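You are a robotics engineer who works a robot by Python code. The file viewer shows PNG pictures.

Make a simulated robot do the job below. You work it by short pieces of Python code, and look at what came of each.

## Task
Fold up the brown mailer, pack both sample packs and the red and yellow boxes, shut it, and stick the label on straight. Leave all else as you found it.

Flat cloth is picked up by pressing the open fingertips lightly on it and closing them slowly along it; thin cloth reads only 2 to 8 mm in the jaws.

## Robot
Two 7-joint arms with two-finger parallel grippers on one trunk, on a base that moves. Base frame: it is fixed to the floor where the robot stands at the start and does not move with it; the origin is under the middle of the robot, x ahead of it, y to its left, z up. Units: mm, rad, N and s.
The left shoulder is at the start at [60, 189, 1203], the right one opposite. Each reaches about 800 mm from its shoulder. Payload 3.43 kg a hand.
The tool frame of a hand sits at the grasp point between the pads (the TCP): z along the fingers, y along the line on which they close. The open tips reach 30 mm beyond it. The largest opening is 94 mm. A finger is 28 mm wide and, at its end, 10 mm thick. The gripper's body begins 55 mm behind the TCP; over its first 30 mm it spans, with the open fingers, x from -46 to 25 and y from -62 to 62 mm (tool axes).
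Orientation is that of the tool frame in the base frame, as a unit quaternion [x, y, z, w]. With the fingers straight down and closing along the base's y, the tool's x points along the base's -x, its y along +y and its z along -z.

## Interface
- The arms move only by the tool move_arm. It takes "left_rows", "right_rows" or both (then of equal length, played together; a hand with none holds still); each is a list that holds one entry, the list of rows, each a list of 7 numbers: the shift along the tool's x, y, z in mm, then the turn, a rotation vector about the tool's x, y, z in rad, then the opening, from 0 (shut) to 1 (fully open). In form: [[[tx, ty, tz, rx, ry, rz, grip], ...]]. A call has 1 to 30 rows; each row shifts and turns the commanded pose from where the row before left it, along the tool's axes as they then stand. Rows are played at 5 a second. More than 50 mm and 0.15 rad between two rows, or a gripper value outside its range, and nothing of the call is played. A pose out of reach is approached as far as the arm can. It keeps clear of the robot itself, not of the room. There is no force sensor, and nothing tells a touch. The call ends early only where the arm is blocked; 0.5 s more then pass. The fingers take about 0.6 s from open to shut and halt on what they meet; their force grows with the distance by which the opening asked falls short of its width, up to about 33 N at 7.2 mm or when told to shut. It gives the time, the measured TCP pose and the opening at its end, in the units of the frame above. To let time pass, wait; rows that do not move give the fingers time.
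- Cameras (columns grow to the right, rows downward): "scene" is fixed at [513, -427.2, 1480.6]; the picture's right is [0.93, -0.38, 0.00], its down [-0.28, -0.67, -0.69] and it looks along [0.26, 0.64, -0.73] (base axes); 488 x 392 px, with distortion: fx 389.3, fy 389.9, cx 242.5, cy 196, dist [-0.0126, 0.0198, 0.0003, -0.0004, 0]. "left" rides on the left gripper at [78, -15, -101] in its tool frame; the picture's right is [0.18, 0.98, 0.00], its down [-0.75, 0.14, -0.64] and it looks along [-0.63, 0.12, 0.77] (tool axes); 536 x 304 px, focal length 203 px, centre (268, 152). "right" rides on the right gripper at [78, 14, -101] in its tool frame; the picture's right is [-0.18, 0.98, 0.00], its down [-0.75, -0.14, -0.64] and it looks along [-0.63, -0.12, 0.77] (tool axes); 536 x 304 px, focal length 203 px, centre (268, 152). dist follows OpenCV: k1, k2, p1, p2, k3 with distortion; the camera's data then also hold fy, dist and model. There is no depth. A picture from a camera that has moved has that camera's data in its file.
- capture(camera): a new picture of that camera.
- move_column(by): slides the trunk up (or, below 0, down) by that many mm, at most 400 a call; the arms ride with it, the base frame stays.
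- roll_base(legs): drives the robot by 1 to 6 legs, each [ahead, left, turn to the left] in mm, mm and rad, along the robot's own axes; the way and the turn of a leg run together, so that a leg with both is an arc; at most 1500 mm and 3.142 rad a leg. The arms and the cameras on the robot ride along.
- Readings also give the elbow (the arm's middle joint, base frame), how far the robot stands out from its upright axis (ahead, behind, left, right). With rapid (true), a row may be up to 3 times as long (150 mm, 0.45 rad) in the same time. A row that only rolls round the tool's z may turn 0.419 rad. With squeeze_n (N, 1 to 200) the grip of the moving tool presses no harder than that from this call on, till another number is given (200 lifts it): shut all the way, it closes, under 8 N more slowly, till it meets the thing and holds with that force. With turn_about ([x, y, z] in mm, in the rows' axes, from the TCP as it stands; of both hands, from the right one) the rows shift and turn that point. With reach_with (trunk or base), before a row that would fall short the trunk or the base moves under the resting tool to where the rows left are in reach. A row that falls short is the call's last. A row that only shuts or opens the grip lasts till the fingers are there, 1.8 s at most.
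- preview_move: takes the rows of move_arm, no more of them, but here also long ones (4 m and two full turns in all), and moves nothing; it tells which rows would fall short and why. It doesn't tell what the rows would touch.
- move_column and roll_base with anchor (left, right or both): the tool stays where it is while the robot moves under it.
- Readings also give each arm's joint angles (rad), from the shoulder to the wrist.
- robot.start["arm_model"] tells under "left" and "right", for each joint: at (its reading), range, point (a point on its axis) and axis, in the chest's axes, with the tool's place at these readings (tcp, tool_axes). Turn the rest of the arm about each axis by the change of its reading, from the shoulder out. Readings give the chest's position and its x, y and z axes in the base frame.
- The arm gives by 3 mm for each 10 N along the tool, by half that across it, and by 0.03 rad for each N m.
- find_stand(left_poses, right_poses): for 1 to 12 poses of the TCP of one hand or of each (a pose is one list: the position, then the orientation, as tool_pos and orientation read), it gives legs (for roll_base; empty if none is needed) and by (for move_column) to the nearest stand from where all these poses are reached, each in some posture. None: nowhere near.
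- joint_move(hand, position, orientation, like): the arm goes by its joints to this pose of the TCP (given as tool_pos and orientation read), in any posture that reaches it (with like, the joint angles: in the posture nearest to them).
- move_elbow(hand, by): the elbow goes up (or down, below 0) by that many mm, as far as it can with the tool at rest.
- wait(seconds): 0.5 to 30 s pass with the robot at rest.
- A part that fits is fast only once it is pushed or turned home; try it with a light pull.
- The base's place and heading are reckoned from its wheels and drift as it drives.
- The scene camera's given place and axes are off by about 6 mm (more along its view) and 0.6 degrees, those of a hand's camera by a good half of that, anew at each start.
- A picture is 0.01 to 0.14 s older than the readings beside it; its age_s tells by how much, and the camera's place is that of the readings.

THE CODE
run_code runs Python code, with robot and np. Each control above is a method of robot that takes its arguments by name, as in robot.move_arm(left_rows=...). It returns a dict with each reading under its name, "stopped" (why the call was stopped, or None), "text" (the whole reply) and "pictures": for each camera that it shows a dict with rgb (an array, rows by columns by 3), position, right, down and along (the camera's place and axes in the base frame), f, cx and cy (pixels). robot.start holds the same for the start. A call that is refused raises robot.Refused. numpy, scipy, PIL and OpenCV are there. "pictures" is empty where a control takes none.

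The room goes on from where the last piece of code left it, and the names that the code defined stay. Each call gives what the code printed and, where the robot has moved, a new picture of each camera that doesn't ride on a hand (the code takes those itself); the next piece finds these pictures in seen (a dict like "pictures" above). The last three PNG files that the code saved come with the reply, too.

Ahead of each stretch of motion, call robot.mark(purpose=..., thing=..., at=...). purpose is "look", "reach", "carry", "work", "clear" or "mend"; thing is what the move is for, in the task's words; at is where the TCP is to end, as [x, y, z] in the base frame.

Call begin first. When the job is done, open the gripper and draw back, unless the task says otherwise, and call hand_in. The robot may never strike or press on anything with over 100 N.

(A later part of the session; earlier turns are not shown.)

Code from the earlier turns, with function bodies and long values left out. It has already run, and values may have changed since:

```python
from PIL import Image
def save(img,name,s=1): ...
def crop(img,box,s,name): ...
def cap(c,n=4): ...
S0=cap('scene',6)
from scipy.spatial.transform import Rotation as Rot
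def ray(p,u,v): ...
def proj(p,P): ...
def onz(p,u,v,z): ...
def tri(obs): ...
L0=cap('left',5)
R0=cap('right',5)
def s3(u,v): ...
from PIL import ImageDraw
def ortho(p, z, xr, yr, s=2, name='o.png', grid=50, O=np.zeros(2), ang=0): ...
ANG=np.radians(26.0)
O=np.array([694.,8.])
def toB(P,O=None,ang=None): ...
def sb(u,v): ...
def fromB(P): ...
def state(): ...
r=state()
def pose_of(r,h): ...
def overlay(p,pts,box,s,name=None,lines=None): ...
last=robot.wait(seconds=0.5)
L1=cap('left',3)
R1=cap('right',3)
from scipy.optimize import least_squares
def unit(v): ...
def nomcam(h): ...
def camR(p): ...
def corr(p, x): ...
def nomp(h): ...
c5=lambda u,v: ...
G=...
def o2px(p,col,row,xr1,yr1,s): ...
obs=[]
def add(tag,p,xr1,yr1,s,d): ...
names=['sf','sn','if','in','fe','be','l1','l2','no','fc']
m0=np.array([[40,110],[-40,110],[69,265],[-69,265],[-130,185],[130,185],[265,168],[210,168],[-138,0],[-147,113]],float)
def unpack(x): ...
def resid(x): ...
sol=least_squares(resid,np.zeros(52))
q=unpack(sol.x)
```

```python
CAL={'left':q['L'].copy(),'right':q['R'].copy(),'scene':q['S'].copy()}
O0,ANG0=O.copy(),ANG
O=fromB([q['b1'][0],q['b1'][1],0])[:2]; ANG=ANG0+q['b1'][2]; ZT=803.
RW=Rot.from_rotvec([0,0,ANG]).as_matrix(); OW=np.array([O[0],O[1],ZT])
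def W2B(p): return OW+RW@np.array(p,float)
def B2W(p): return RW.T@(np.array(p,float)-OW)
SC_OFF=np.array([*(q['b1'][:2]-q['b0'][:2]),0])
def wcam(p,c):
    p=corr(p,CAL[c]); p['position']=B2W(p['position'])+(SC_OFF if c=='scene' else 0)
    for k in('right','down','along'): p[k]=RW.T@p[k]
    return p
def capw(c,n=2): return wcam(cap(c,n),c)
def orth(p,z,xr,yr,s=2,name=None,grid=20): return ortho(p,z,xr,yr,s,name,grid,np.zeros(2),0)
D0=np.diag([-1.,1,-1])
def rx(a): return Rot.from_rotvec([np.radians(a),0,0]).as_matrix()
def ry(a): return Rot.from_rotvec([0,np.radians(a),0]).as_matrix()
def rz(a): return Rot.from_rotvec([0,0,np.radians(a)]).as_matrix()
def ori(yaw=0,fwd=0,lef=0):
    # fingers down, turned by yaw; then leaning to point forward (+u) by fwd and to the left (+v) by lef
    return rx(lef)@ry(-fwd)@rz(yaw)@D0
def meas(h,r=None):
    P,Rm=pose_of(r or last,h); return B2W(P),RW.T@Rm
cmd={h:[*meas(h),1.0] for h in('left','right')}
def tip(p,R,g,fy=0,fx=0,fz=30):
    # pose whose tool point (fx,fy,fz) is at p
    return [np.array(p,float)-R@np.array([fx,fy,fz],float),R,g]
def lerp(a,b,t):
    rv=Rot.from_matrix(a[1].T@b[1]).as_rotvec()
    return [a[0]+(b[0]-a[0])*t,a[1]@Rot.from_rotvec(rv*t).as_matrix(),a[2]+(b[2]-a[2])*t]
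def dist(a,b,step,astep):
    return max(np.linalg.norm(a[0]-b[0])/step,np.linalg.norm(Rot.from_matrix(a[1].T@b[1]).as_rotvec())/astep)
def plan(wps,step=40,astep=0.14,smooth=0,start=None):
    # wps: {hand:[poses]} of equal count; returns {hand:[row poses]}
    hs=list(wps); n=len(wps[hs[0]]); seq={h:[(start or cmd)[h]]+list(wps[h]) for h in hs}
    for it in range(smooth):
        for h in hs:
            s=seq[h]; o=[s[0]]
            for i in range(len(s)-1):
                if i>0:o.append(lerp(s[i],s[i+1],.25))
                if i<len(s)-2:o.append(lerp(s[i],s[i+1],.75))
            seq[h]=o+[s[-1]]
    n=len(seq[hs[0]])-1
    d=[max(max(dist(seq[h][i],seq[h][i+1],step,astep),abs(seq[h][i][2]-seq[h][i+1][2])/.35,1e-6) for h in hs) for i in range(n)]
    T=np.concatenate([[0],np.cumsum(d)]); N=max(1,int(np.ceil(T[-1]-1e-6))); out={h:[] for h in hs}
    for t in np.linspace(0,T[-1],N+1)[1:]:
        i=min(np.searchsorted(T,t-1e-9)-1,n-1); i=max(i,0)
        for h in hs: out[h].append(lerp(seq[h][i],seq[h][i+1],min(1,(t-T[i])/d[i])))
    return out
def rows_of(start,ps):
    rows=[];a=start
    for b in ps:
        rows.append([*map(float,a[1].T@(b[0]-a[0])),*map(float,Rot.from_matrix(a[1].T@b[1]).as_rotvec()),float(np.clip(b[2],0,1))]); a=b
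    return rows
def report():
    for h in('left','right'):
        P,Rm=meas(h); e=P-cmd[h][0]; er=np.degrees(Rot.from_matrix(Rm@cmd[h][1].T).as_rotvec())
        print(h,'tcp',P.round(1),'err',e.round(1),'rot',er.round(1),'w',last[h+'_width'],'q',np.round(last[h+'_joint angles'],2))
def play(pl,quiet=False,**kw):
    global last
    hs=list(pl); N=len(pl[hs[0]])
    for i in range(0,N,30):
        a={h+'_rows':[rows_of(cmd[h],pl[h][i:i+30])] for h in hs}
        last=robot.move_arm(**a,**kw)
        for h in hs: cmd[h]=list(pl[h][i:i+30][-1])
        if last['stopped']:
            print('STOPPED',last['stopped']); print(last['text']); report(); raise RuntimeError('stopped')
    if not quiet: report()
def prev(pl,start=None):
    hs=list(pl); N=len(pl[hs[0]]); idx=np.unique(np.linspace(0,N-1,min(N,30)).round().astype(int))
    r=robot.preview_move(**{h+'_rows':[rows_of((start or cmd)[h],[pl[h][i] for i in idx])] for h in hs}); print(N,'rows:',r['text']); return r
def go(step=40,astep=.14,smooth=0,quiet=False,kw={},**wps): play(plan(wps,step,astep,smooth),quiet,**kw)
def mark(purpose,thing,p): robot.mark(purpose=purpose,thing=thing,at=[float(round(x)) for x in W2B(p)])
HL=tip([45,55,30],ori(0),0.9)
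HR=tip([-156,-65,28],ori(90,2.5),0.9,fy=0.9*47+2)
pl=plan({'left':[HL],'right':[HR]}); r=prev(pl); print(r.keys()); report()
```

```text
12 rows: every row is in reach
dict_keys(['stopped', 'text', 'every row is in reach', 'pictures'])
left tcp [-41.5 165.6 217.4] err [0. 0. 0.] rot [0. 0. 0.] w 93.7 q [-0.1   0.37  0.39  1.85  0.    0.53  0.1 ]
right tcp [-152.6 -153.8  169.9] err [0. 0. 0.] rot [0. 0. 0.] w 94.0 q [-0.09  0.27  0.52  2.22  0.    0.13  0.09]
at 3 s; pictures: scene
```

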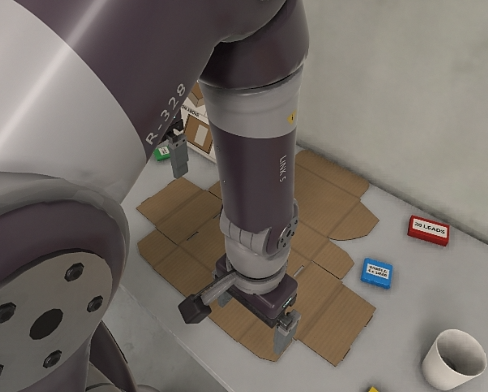

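```python
mark('reach','brown mailer front wall',HR[0])
play(pl)
def look(cs=('left','right'),s=3,flip=True):
    out={}
    for c in cs:
        p=capw(c); out[c]=p
        save(p['rgb'],c+'.png',s)
    return out
V=look()
orth(V['right'],2,(-200,20),(-200,100),4,'c.png',10)
print(last['text'])
```

```text
left tcp [44.6 55.  60.3] err [-0.4  0.   0.3] rot [-0.1  0.1 -0.1] w 85.3 q [-0.32  1.03  0.33  1.25 -0.    0.53  0.32]
right tcp [-113.6  -65.6   61. ] err [-0.5 -0.6  1.1] rot [-0.   0.2 -0.1] w 85.1 q [-0.38  0.57  0.78  1.74 -0.69  0.02 -0.5 ]
time: 6.8
left_tool_pos: [712.1, 67.0, 863.3]
left_orientation: [-0.225, 0.974, -0.001, -0.001]
left_width: 85.3
left_joint angles: [-0.318, 1.028, 0.33, 1.251, -0.002, 0.531, 0.323]
left_elbow: [542.1, 45.2, 1287.0]
right_tool_pos: [623.2, -110.9, 864.0]
right_orientation: [0.848, -0.53, 0.011, -0.017]
right_width: 85.1
right_joint angles: [-0.38, 0.569, 0.777, 1.738, -0.689, 0.024, -0.503]
right_elbow: [578.9, -150.8, 1335.2]
left joints allow a turn about the tool's z of: [3.316, -2.618]
right joints allow a turn about the tool's z of: [4.189, -4.538]
trunk travel left (down, up): [-775.0, 215.0]
robot x, y, heading: [275.4, -192.5, 0.45]
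stands out: [555.0, 253.0, 271.0, 274.0]
chest position: [280.0, -190.1, 1202.6]
chest axes: [[0.9, 0.436, -0.0019], [-0.436, 0.9, 0.0001], [0.0017, 0.0007, 1.0]]
at 7 s; pictures: scene, left.png, right.png, c.png
```

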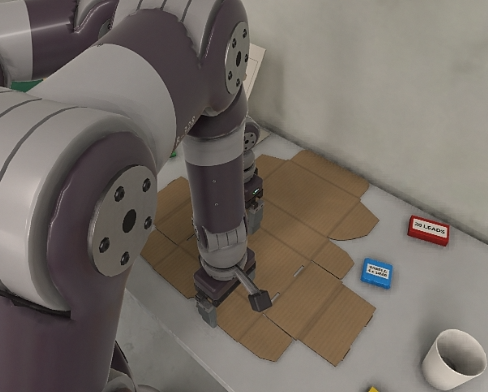

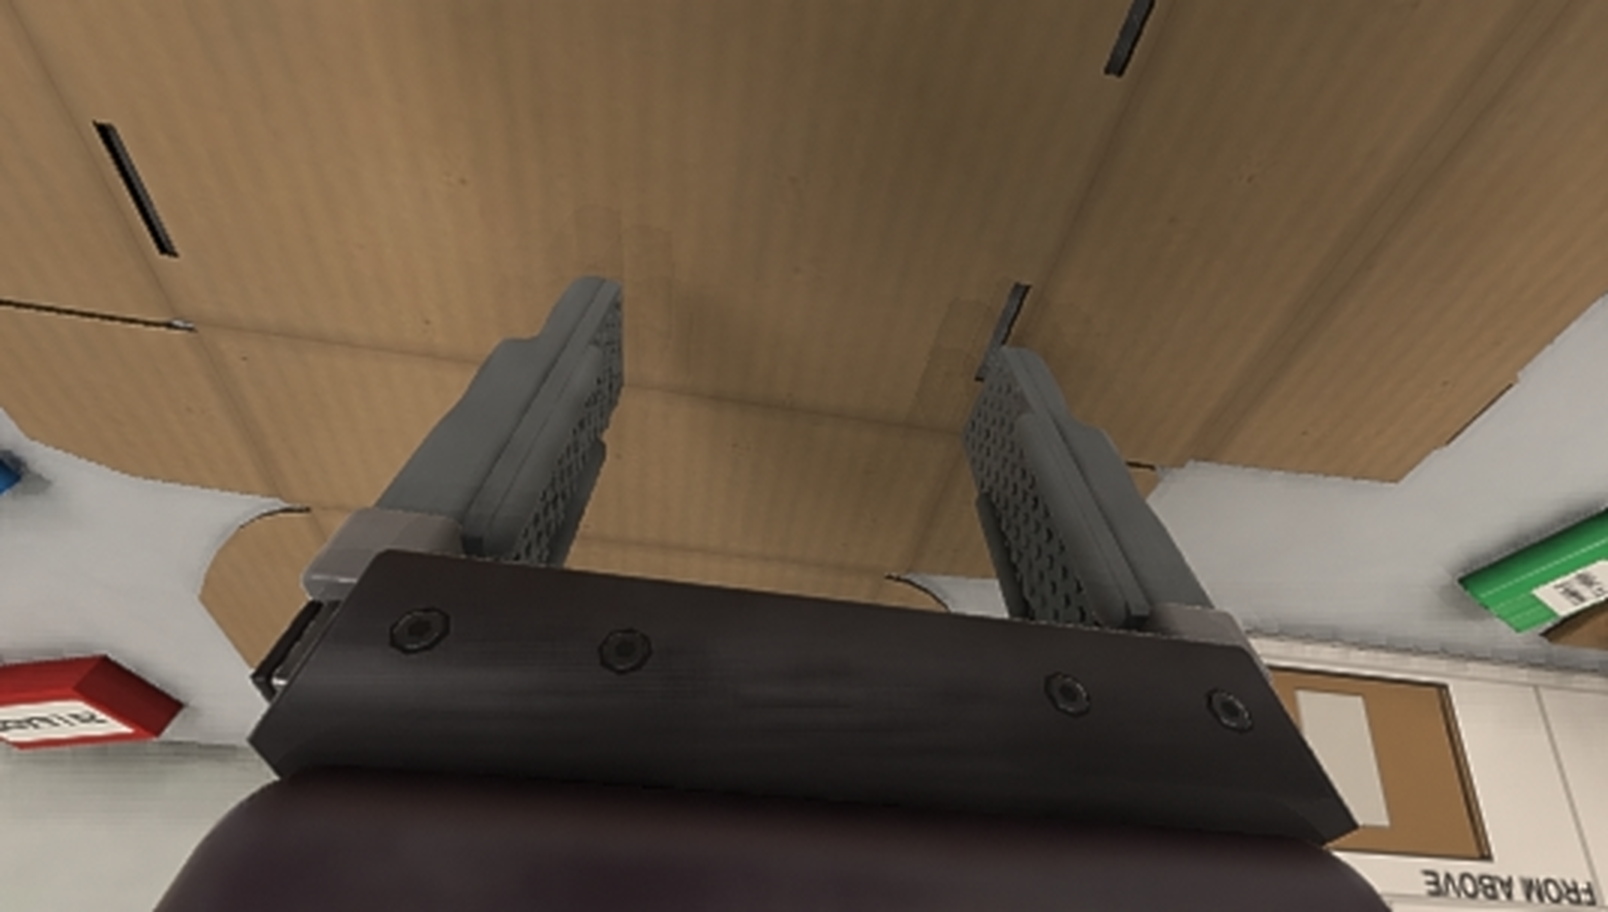

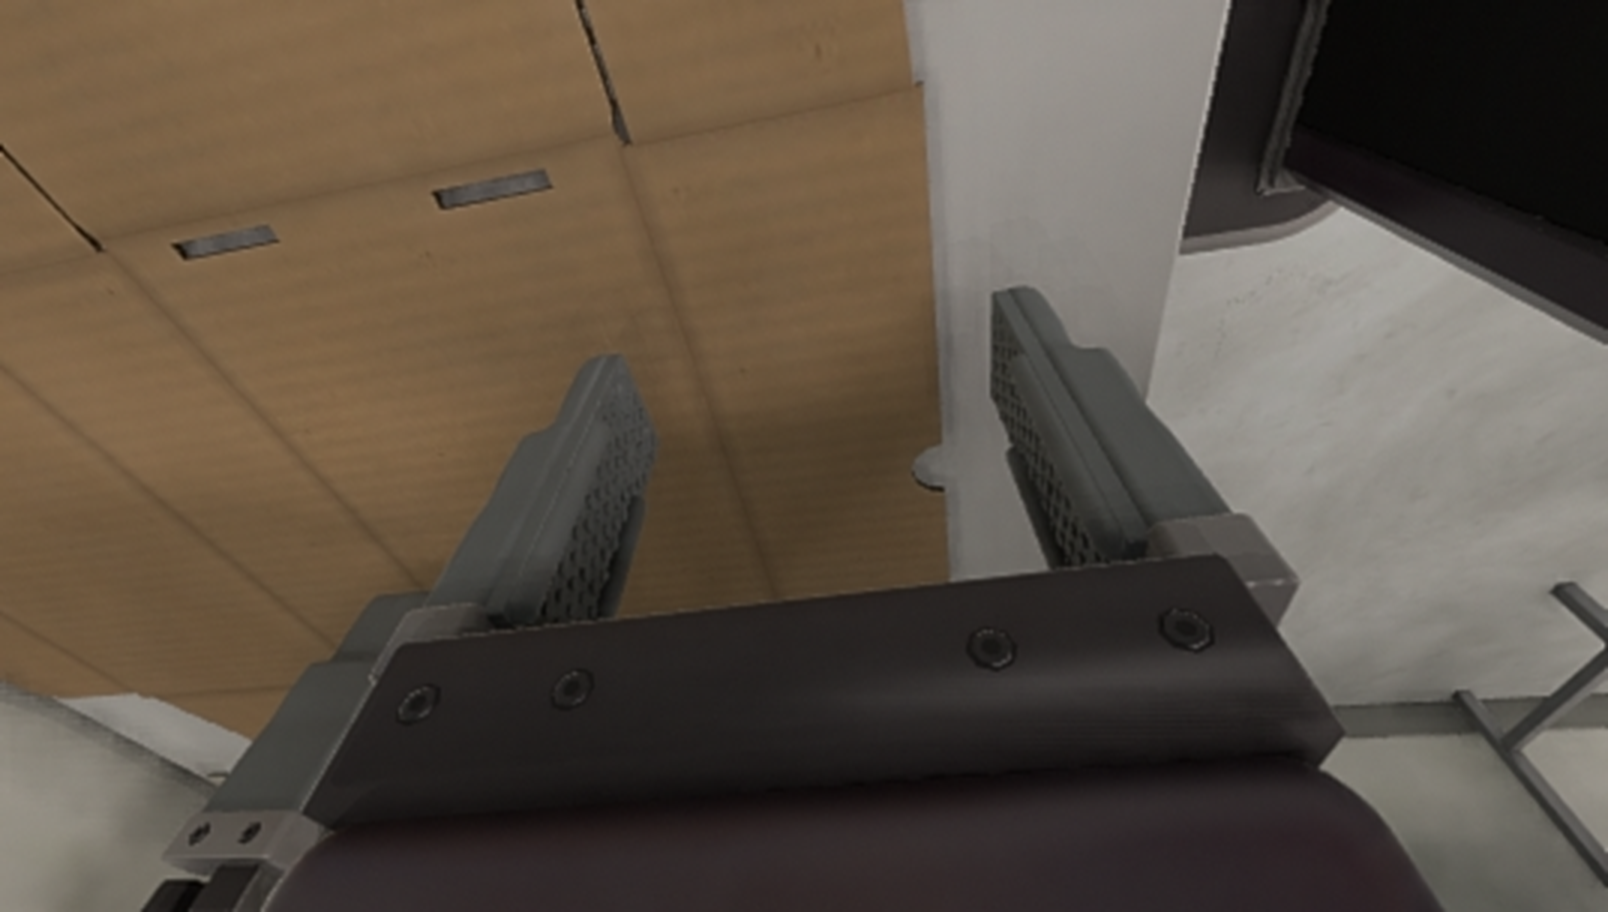

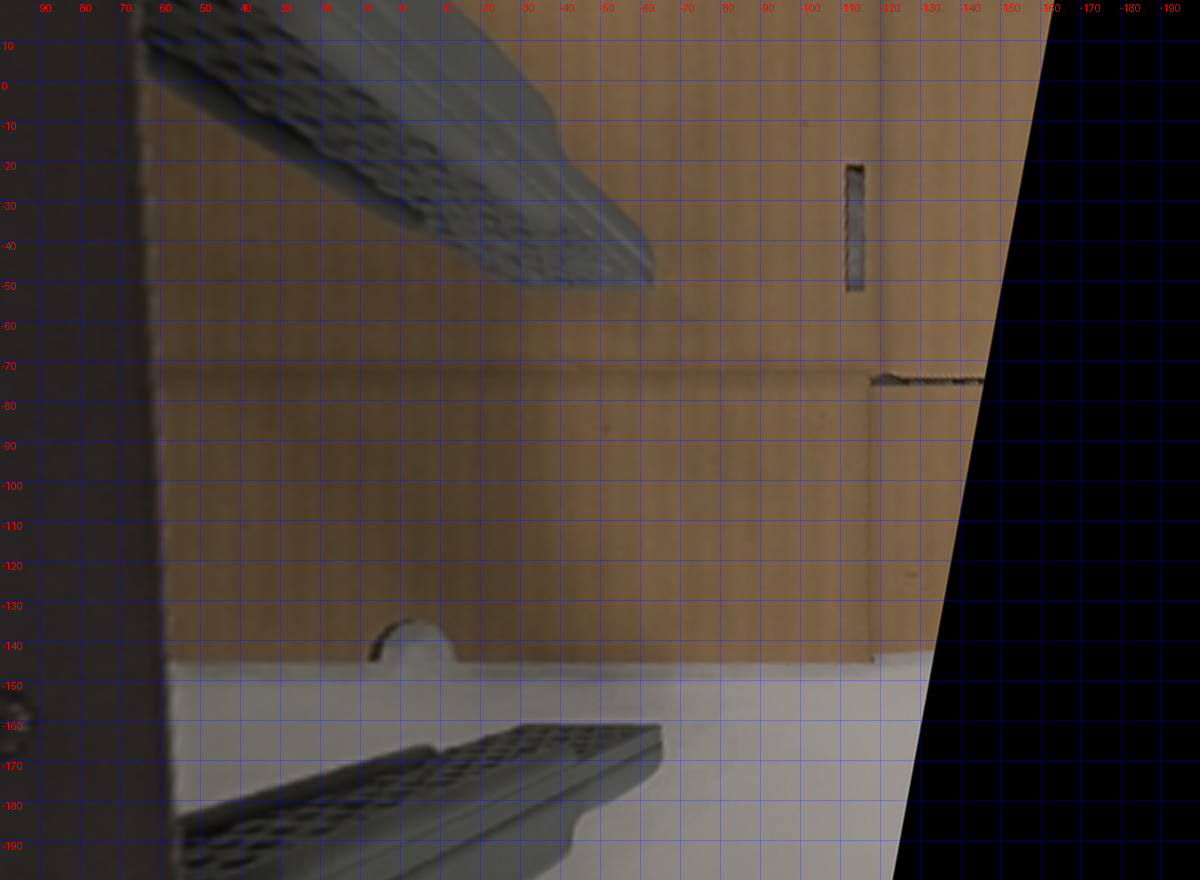

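```python
orth(V['left'],2,(-80,200),(-200,300),3,'c.png',10)
VH=dict(V)
mark('work','hold the brown mailer down',[45,55,27])
go(left=[tip([45,55,6],ori(0),0.9)],right=[tip([-153,-65,10],ori(90,2.5),0.9,fy=0.9*47+2)],step=12)
for z in (0,-4):
    go(left=[tip([45,55,z],ori(0),0.9)],step=6)
    if meas('left')[0][2]-cmd['left'][0][2]>3: break
print(last['chest position'])
```

```text
left tcp [44.7 53.1 35.6] err [-0.3 -1.9 -0.4] rot [-0.1  0.1 -0.1] w 85.3 q [-0.32  1.1   0.33  1.2  -0.    0.51  0.32]
right tcp [-110.6  -66.2   41.9] err [-0.6 -1.2 -0. ] rot [ 0.   0.3 -0.1] w 85.1 q [-0.38  0.59  0.85  1.64 -0.7   0.02 -0.5 ]
left tcp [44.5 55.2 30.1] err [-0.5  0.2  0.1] rot [-0.1  0.1 -0.1] w 85.3 q [-0.32  1.11  0.33  1.19 -0.    0.5   0.32]
right tcp [-110.7  -66.2   42. ] err [-0.7 -1.2  0.1] rot [-0.   0.2 -0.1] w 85.1 q [-0.38  0.59  0.86  1.64 -0.7   0.02 -0.5 ]
left tcp [44.2 55.1 29.9] err [-0.8  0.1  3.9] rot [-0.1  0.  -0.1] w 85.2 q [-0.32  1.12  0.33  1.18 -0.    0.51  0.32]
right tcp [-111.7  -63.7   42.8] err [-1.7  1.3  0.9] rot [-0.   0.2 -0.1] w 85.1 q [-0.38  0.6   0.86  1.64 -0.7   0.02 -0.5 ]
[278.6, -190.8, 1202.9]
at 9 s; pictures: scene, c.png
```

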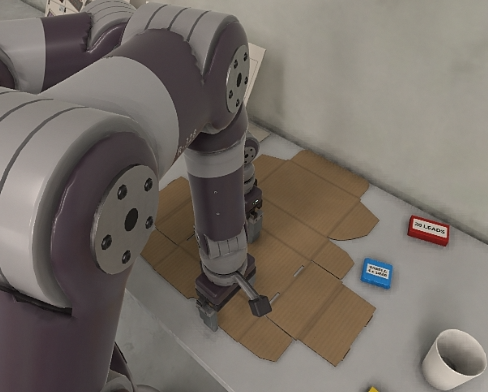

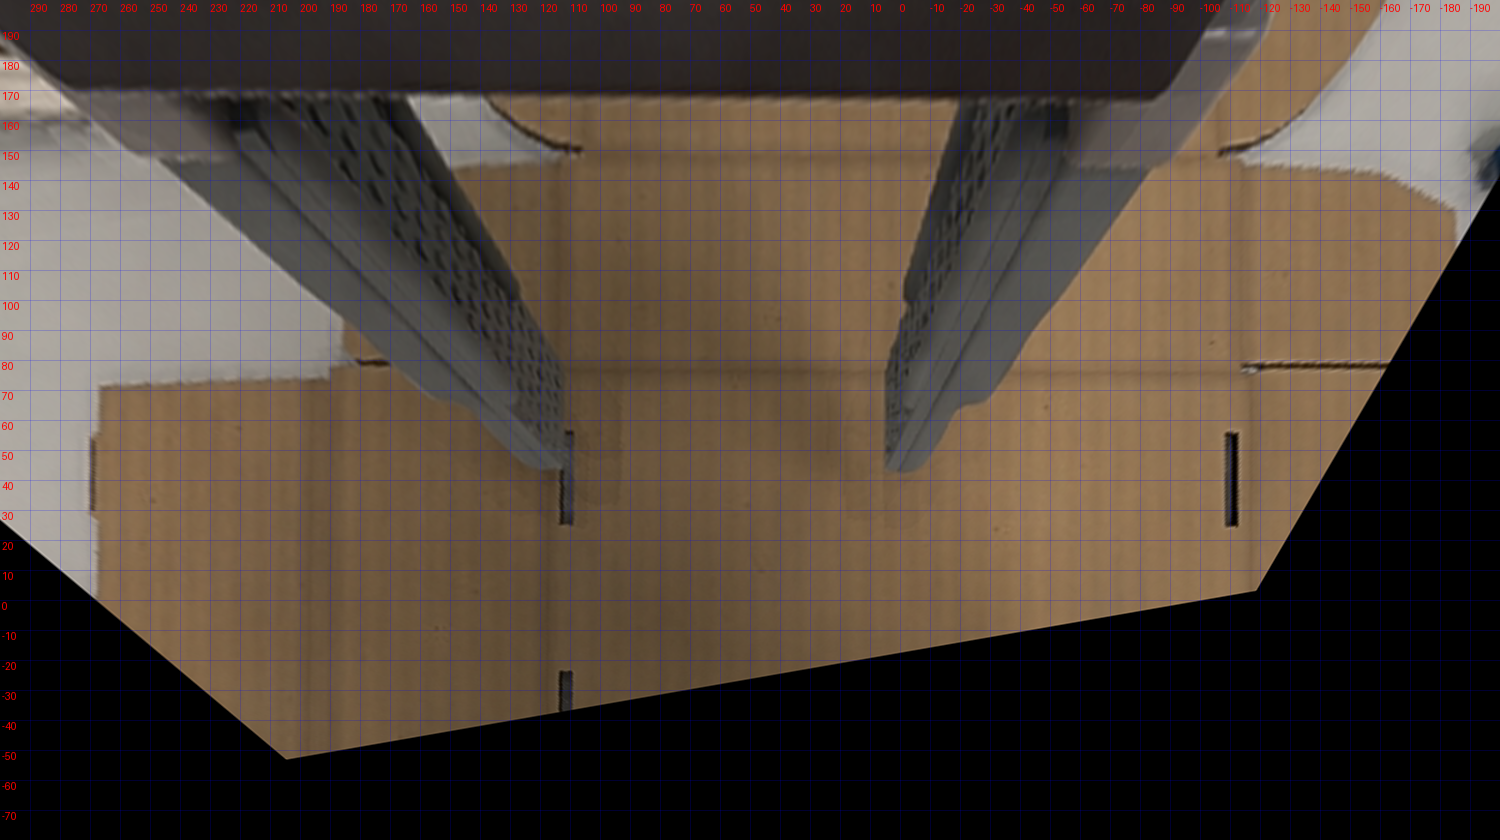

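```python
FY=0.9*47+2
mark('reach','brown mailer front wall',[-109,-65,28])
go(right=[tip([-152,-65,-3.5],ori(90,2.5),0.9,fy=FY)],left=[tip([45,55,-5.5],ori(0),0.9)],step=7)
V=look(['right'])
orth(V['right'],0,(-180,-10),(-150,50),6,'c.png',10)
P,Rm=meas('right'); print('tip',P+Rm@[0,FY,30])
```

```text
left tcp [44.2 55.2 29.9] err [-0.8  0.2  5.4] rot [-0.1  0.  -0.1] w 85.2 q [-0.32  1.12  0.33  1.18 -0.    0.51  0.32]
right tcp [-110.7  -64.7   30.4] err [-1.6  0.3  2. ] rot [-0.   0.2 -0.1] w 85.1 q [-0.38  0.62  0.9   1.57 -0.7   0.02 -0.49]
tip [-153.7    -64.573   -1.368]
at 10 s; pictures: scene, right.png, c.png
```

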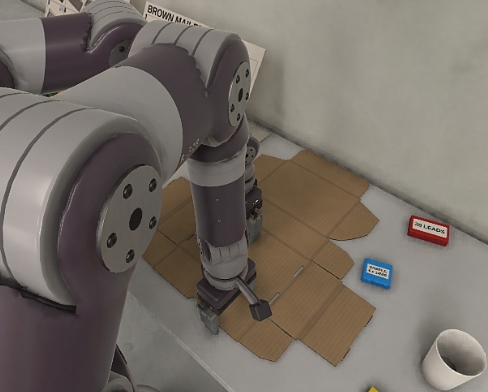

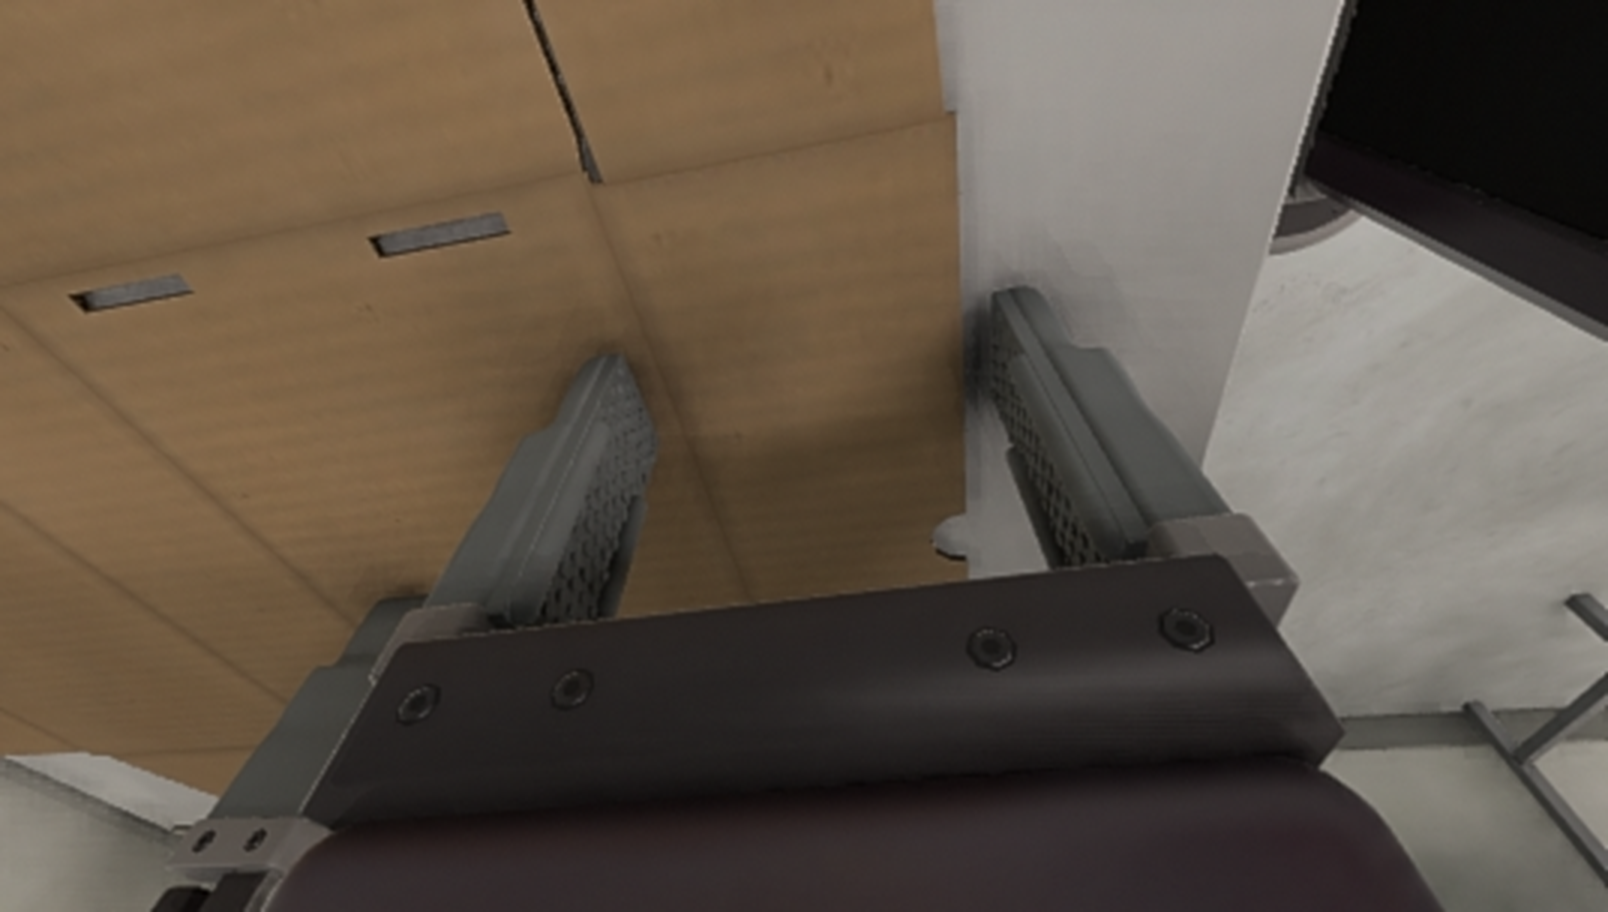

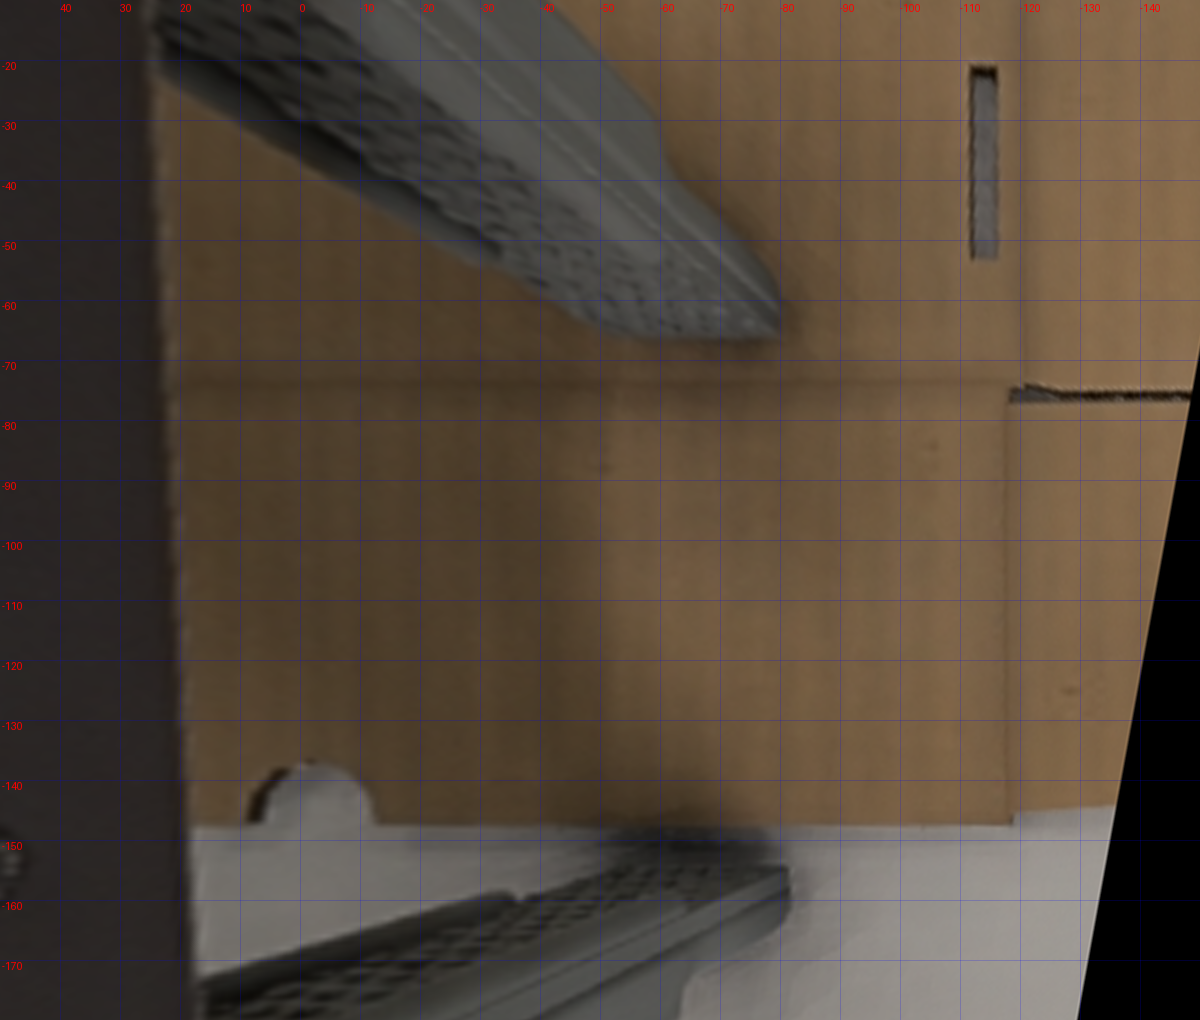

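```python
mark('work','fold up the front wall',[-50,-65,65])
RF=ori(90,2.5)
go(right=[tip([-143.5,-65,-2.6],RF,0.9,fy=FY)],step=4)
def arcF(th,R=72,g=0.9): 
    t=np.radians(th); return tip([-71.5-R*np.cos(t),-65,-2.2+R*np.sin(t)],RF,g,fy=g*47+2)
go(right=[arcF(t) for t in (3,6,10,15,20,25)],step=6)
V=look(['right'])
P,Rm=meas('right'); print('tip',P+Rm@[0,FY,30])
```

```text
left tcp [44.5 55.  29.9] err [-0.5 -0.   5.4] rot [-0.1  0.  -0.1] w 85.2 q [-0.32  1.12  0.33  1.18 -0.    0.51  0.32]
right tcp [-104.5  -66.2   31.3] err [-4.  -1.2  2. ] rot [-0.   0.3  0. ] w 85.5 q [-0.37  0.67  0.81  1.61 -0.7   0.02 -0.51]
left tcp [44.5 55.  29.9] err [-0.5 -0.   5.4] rot [-0.1  0.  -0.1] w 85.2 q [-0.32  1.12  0.33  1.18 -0.    0.51  0.32]
right tcp [-95.3 -65.2  61.3] err [-1.5 -0.2  1.2] rot [ 0.1  0.2 -0.1] w 84.9 q [-0.36  0.72  0.54  1.82 -0.67  0.02 -0.54]
tip [-138.39   -65.028   29.577]
at 12 s; pictures: scene, right.png
```

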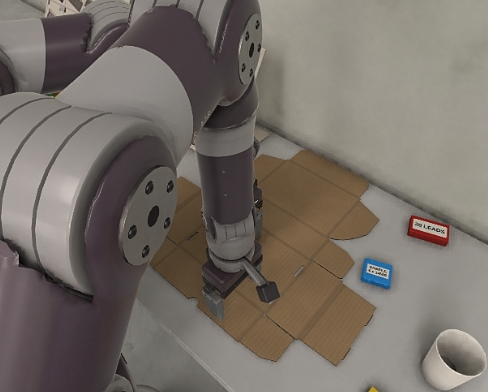

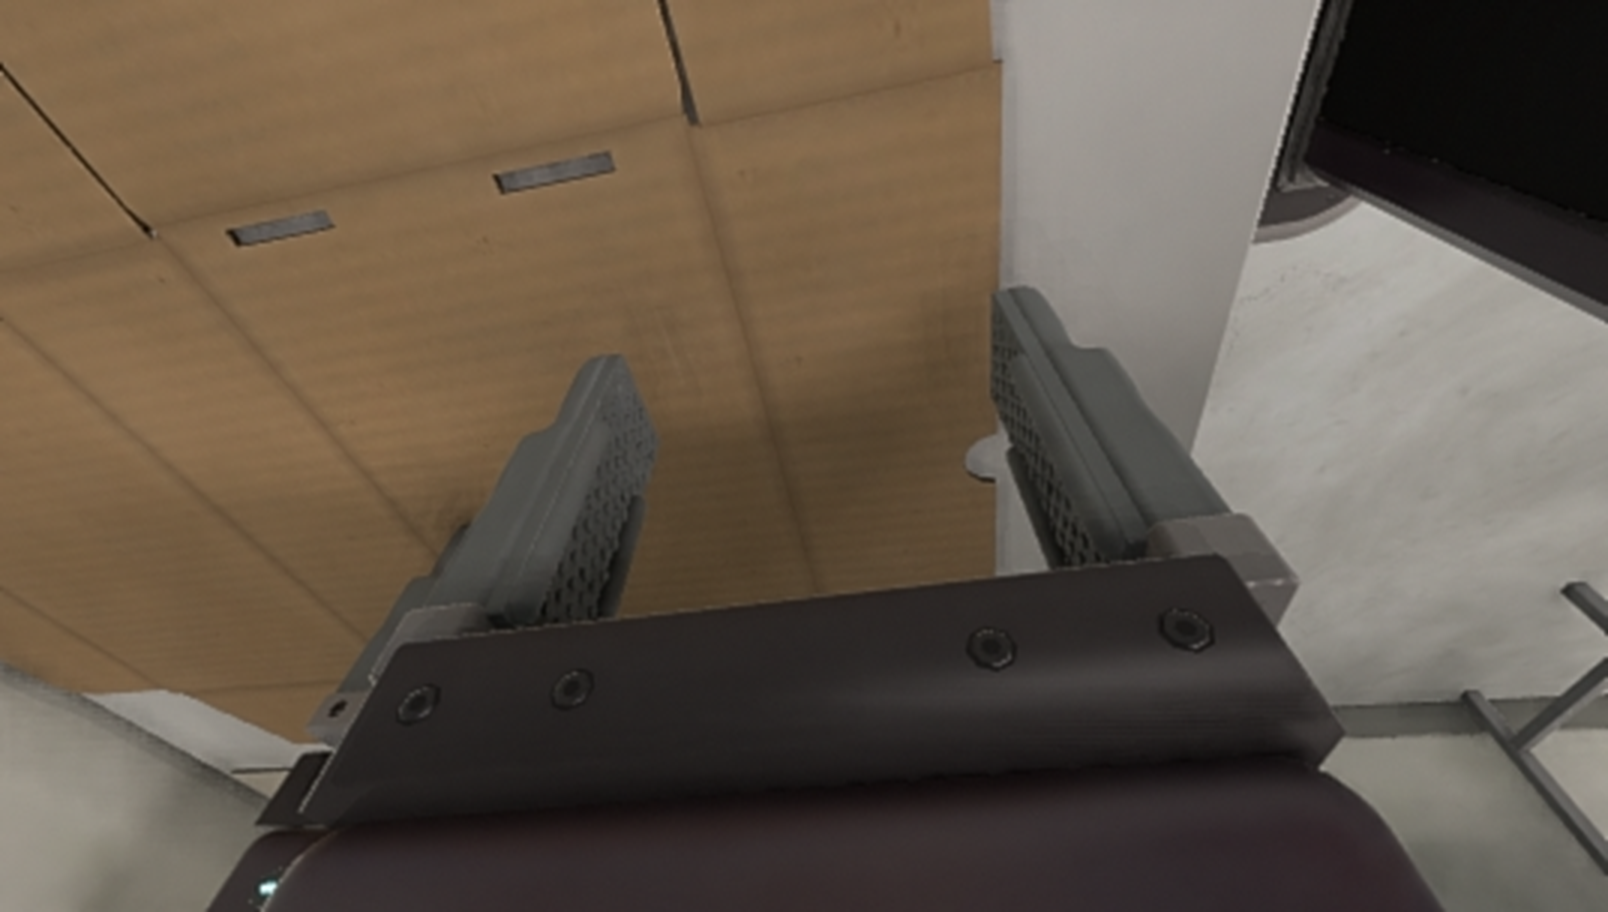

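```python
orth(V['right'],0,(-180,-10),(-150,50),6,'c.png',10)
Sx=capw('scene'); orth(Sx,0,(-220,400),(-340,200),2,'a.png',20)
crop(V['right']['rgb'],(280,0,380,200),7,'b.png')
```

```text
at 12 s; pictures: c.png, a.png, b.png
```

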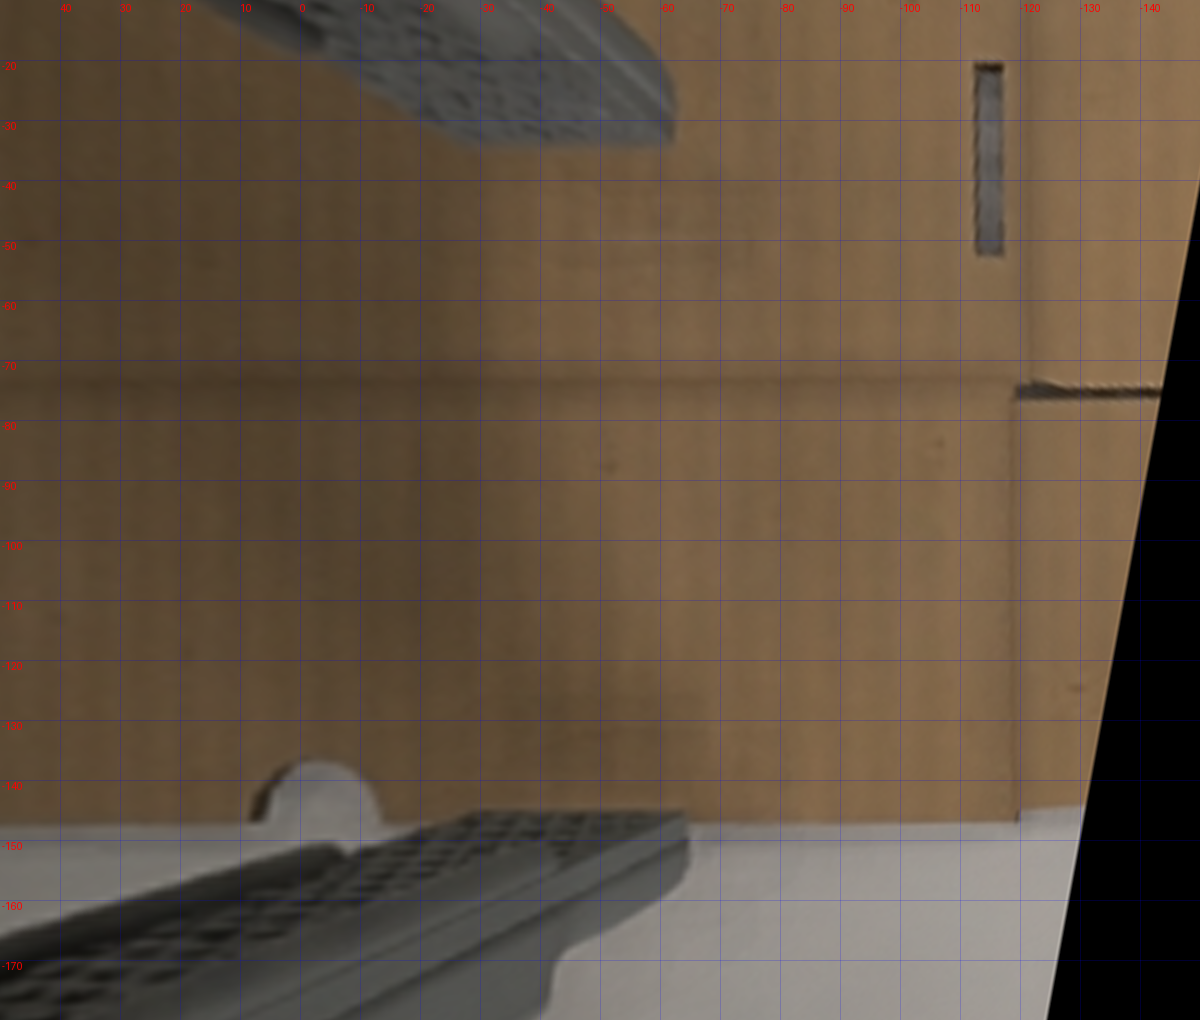

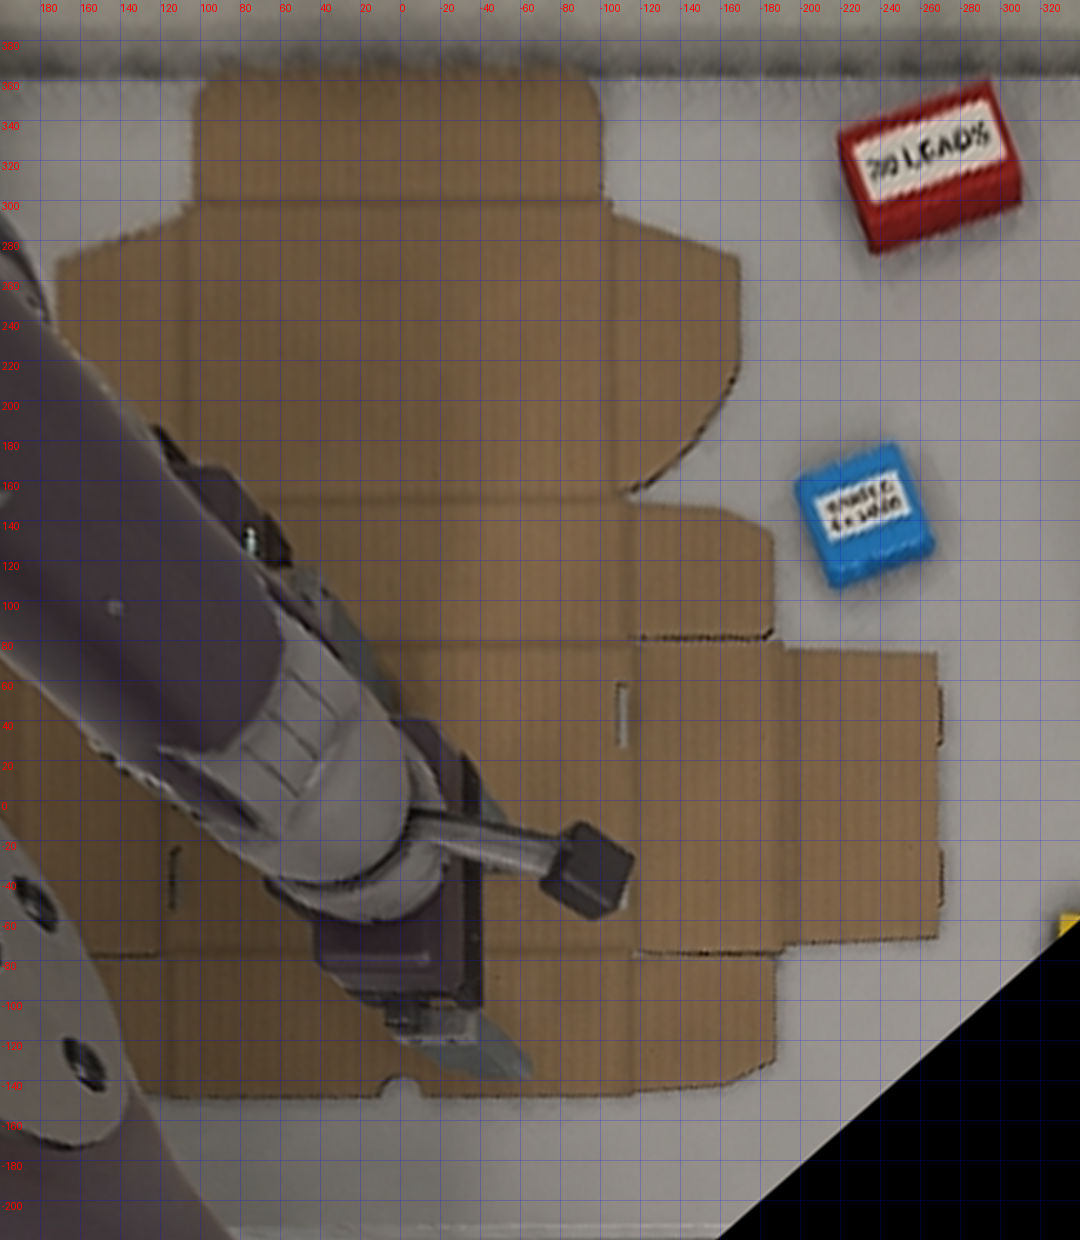

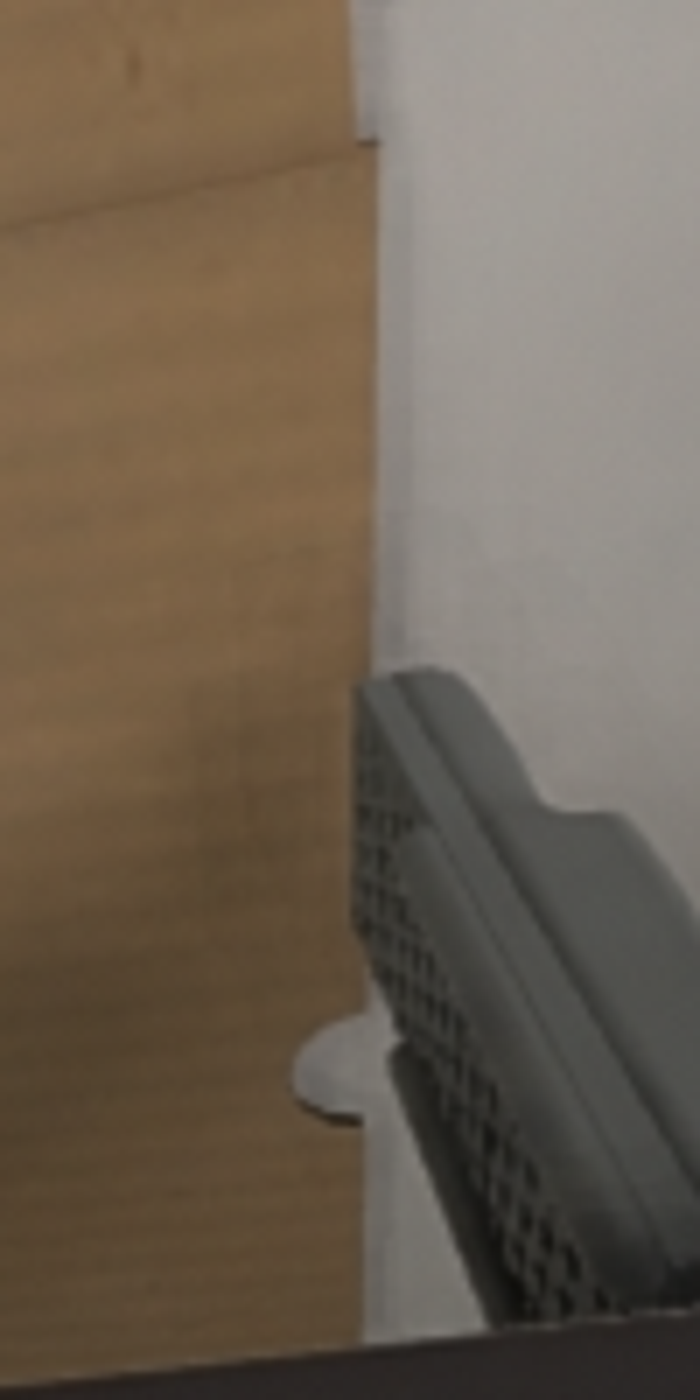

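```python
mark('mend','front wall edge',[-100,-65,28])
go(right=[tip([-151,-65,8],RF,0.9,fy=FY),tip([-150,-65,-3.3],RF,0.9,fy=FY)],step=12)
for u in (-142,-139.5):
    go(right=[tip([u,-65,-3.3],RF,0.9,fy=FY)],step=4)
    P,Rm=meas('right'); print('tip',P+Rm@[0,last['right_width']/2+2,30])
    if last['right_width']>86.3: break
V=look(['right'])
orth(V['right'],0,(-180,-10),(-150,50),6,'c.png',10)
```

```text
left tcp [44.5 54.9 29.9] err [-0.5 -0.1  5.4] rot [-0.1  0.  -0.1] w 85.2 q [-0.32  1.12  0.33  1.18 -0.    0.51  0.32]
right tcp [-108.2  -64.7   30.9] err [-1.2  0.3  2.3] rot [ 0.   0.3 -0.1] w 84.9 q [-0.38  0.64  0.87  1.58 -0.7   0.02 -0.5 ]
left tcp [44.8 53.9 29.5] err [-0.2 -1.1  5. ] rot [-0.  -0.1  0.1] w 85.2 q [-0.32  1.12  0.33  1.18  0.    0.51  0.33]
right tcp [-101.2  -64.8   30.1] err [-2.1  0.2  1.5] rot [-0.1  0.4  0.1] w 85.3 q [-0.36  0.7   0.76  1.63 -0.7   0.02 -0.52]
tip [-144.708  -64.976   -1.489]
left tcp [46.7 53.7 29.8] err [ 1.7 -1.3  5.3] rot [-0.  -0.1  0.2] w 85.0 q [-0.32  1.12  0.33  1.18 -0.    0.51  0.33]
right tcp [-98.5 -65.9  29.9] err [-1.9 -0.9  1.3] rot [-0.1  0.4  0.1] w 85.4 q [-0.36  0.72  0.74  1.64 -0.7   0.02 -0.52]
tip [-142.066  -66.074   -1.691]
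at 16 s; pictures: scene, right.png, c.png
```

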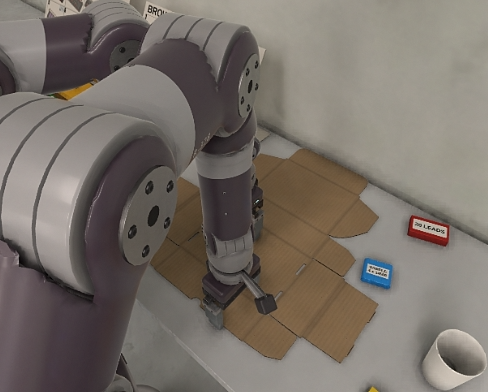

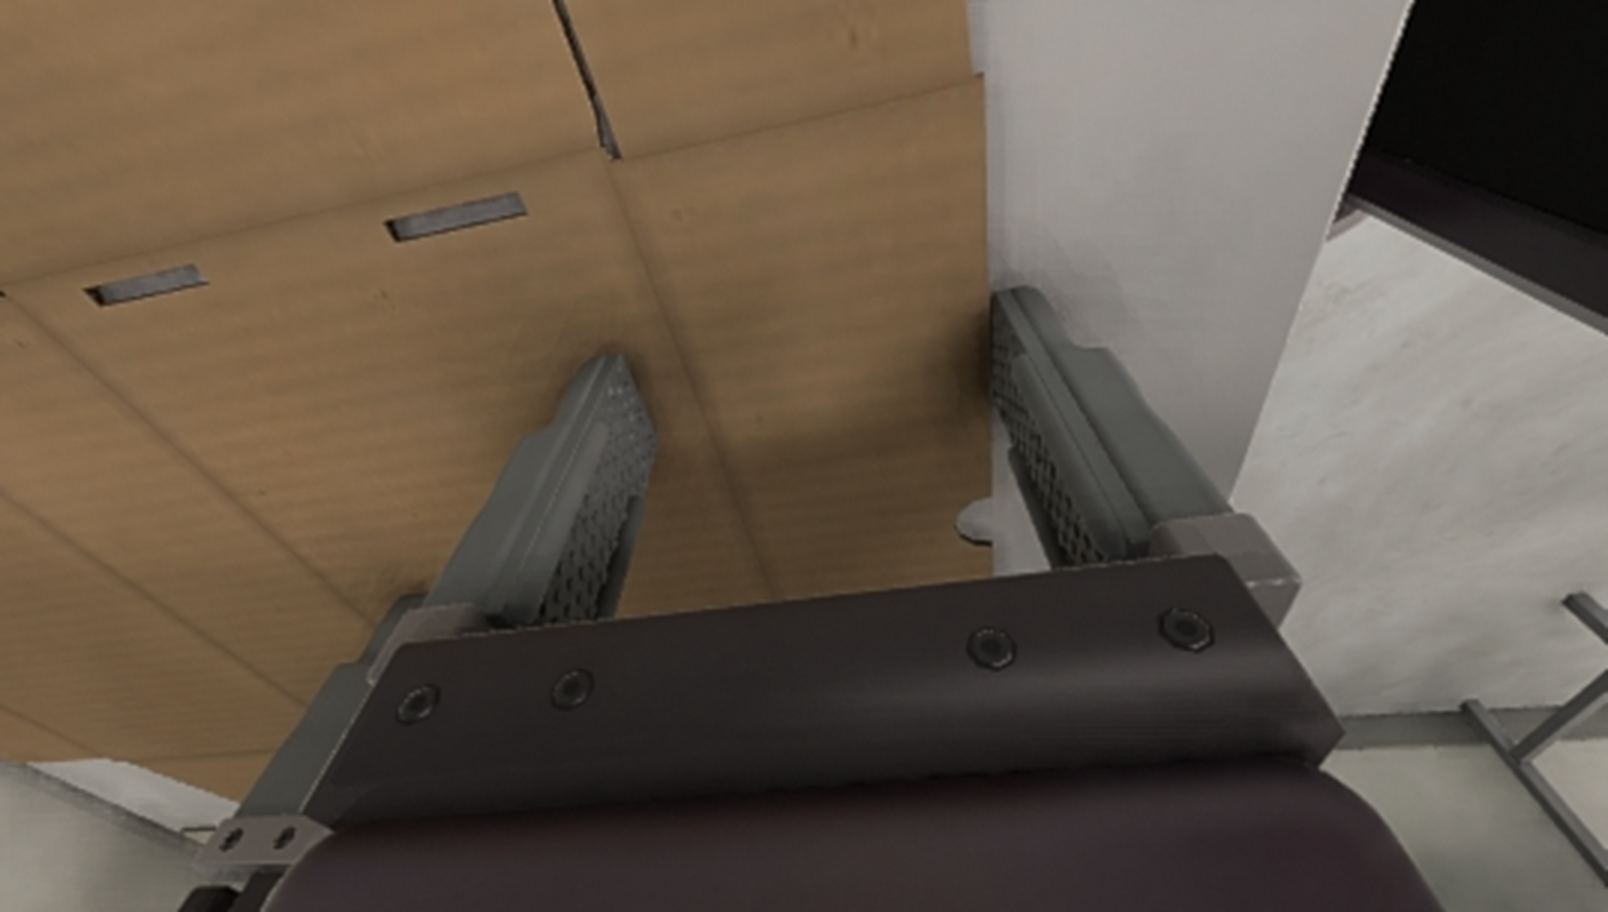

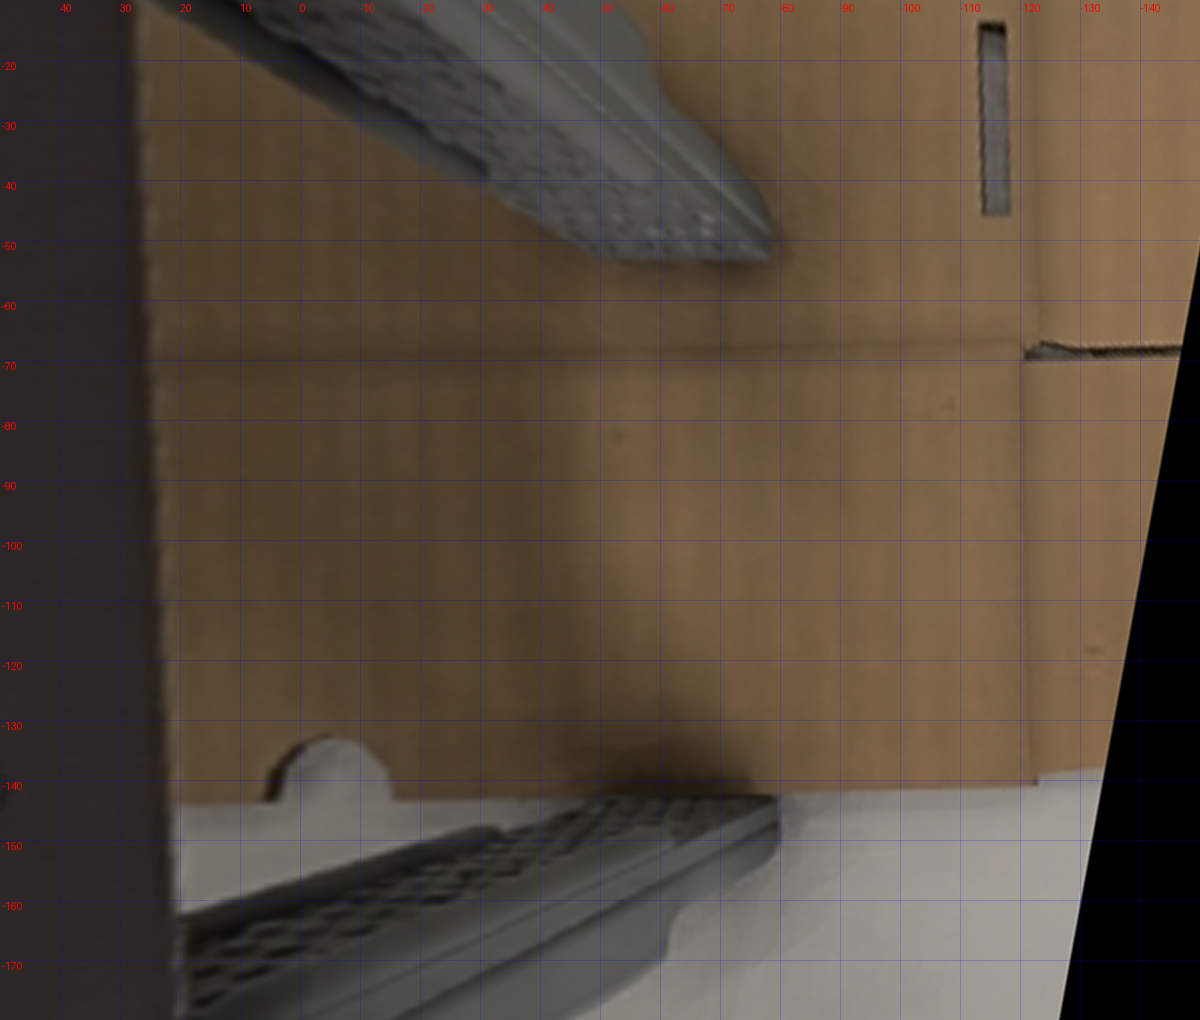

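```python
mark('work','fold up the front wall',[-50,-65,65])
def arcF(th,R=74,g=0.9,c=-65.3): 
    t=np.radians(th); return tip([c-R*np.cos(t),-65,-2.6+R*np.sin(t)],RF,g,fy=g*47+2)
go(right=[arcF(t) for t in (1,2,4,7)],step=1.3)
V=look(['right'])
P,Rm=meas('right'); print('tip',P+Rm@[0,last['right_width']/2+2,30])
```

```text
left tcp [46.8 53.6 29.8] err [ 1.8 -1.4  5.3] rot [-0.1 -0.2  0.2] w 85.0 q [-0.32  1.12  0.33  1.18 -0.    0.51  0.33]
right tcp [-95.8 -64.9  40.3] err [0.  0.1 2. ] rot [-0.   0.2 -0.1] w 84.9 q [-0.36  0.71  0.69  1.69 -0.69  0.02 -0.52]
tip [-138.955  -64.86     8.525]
at 18 s; pictures: scene, right.png
```

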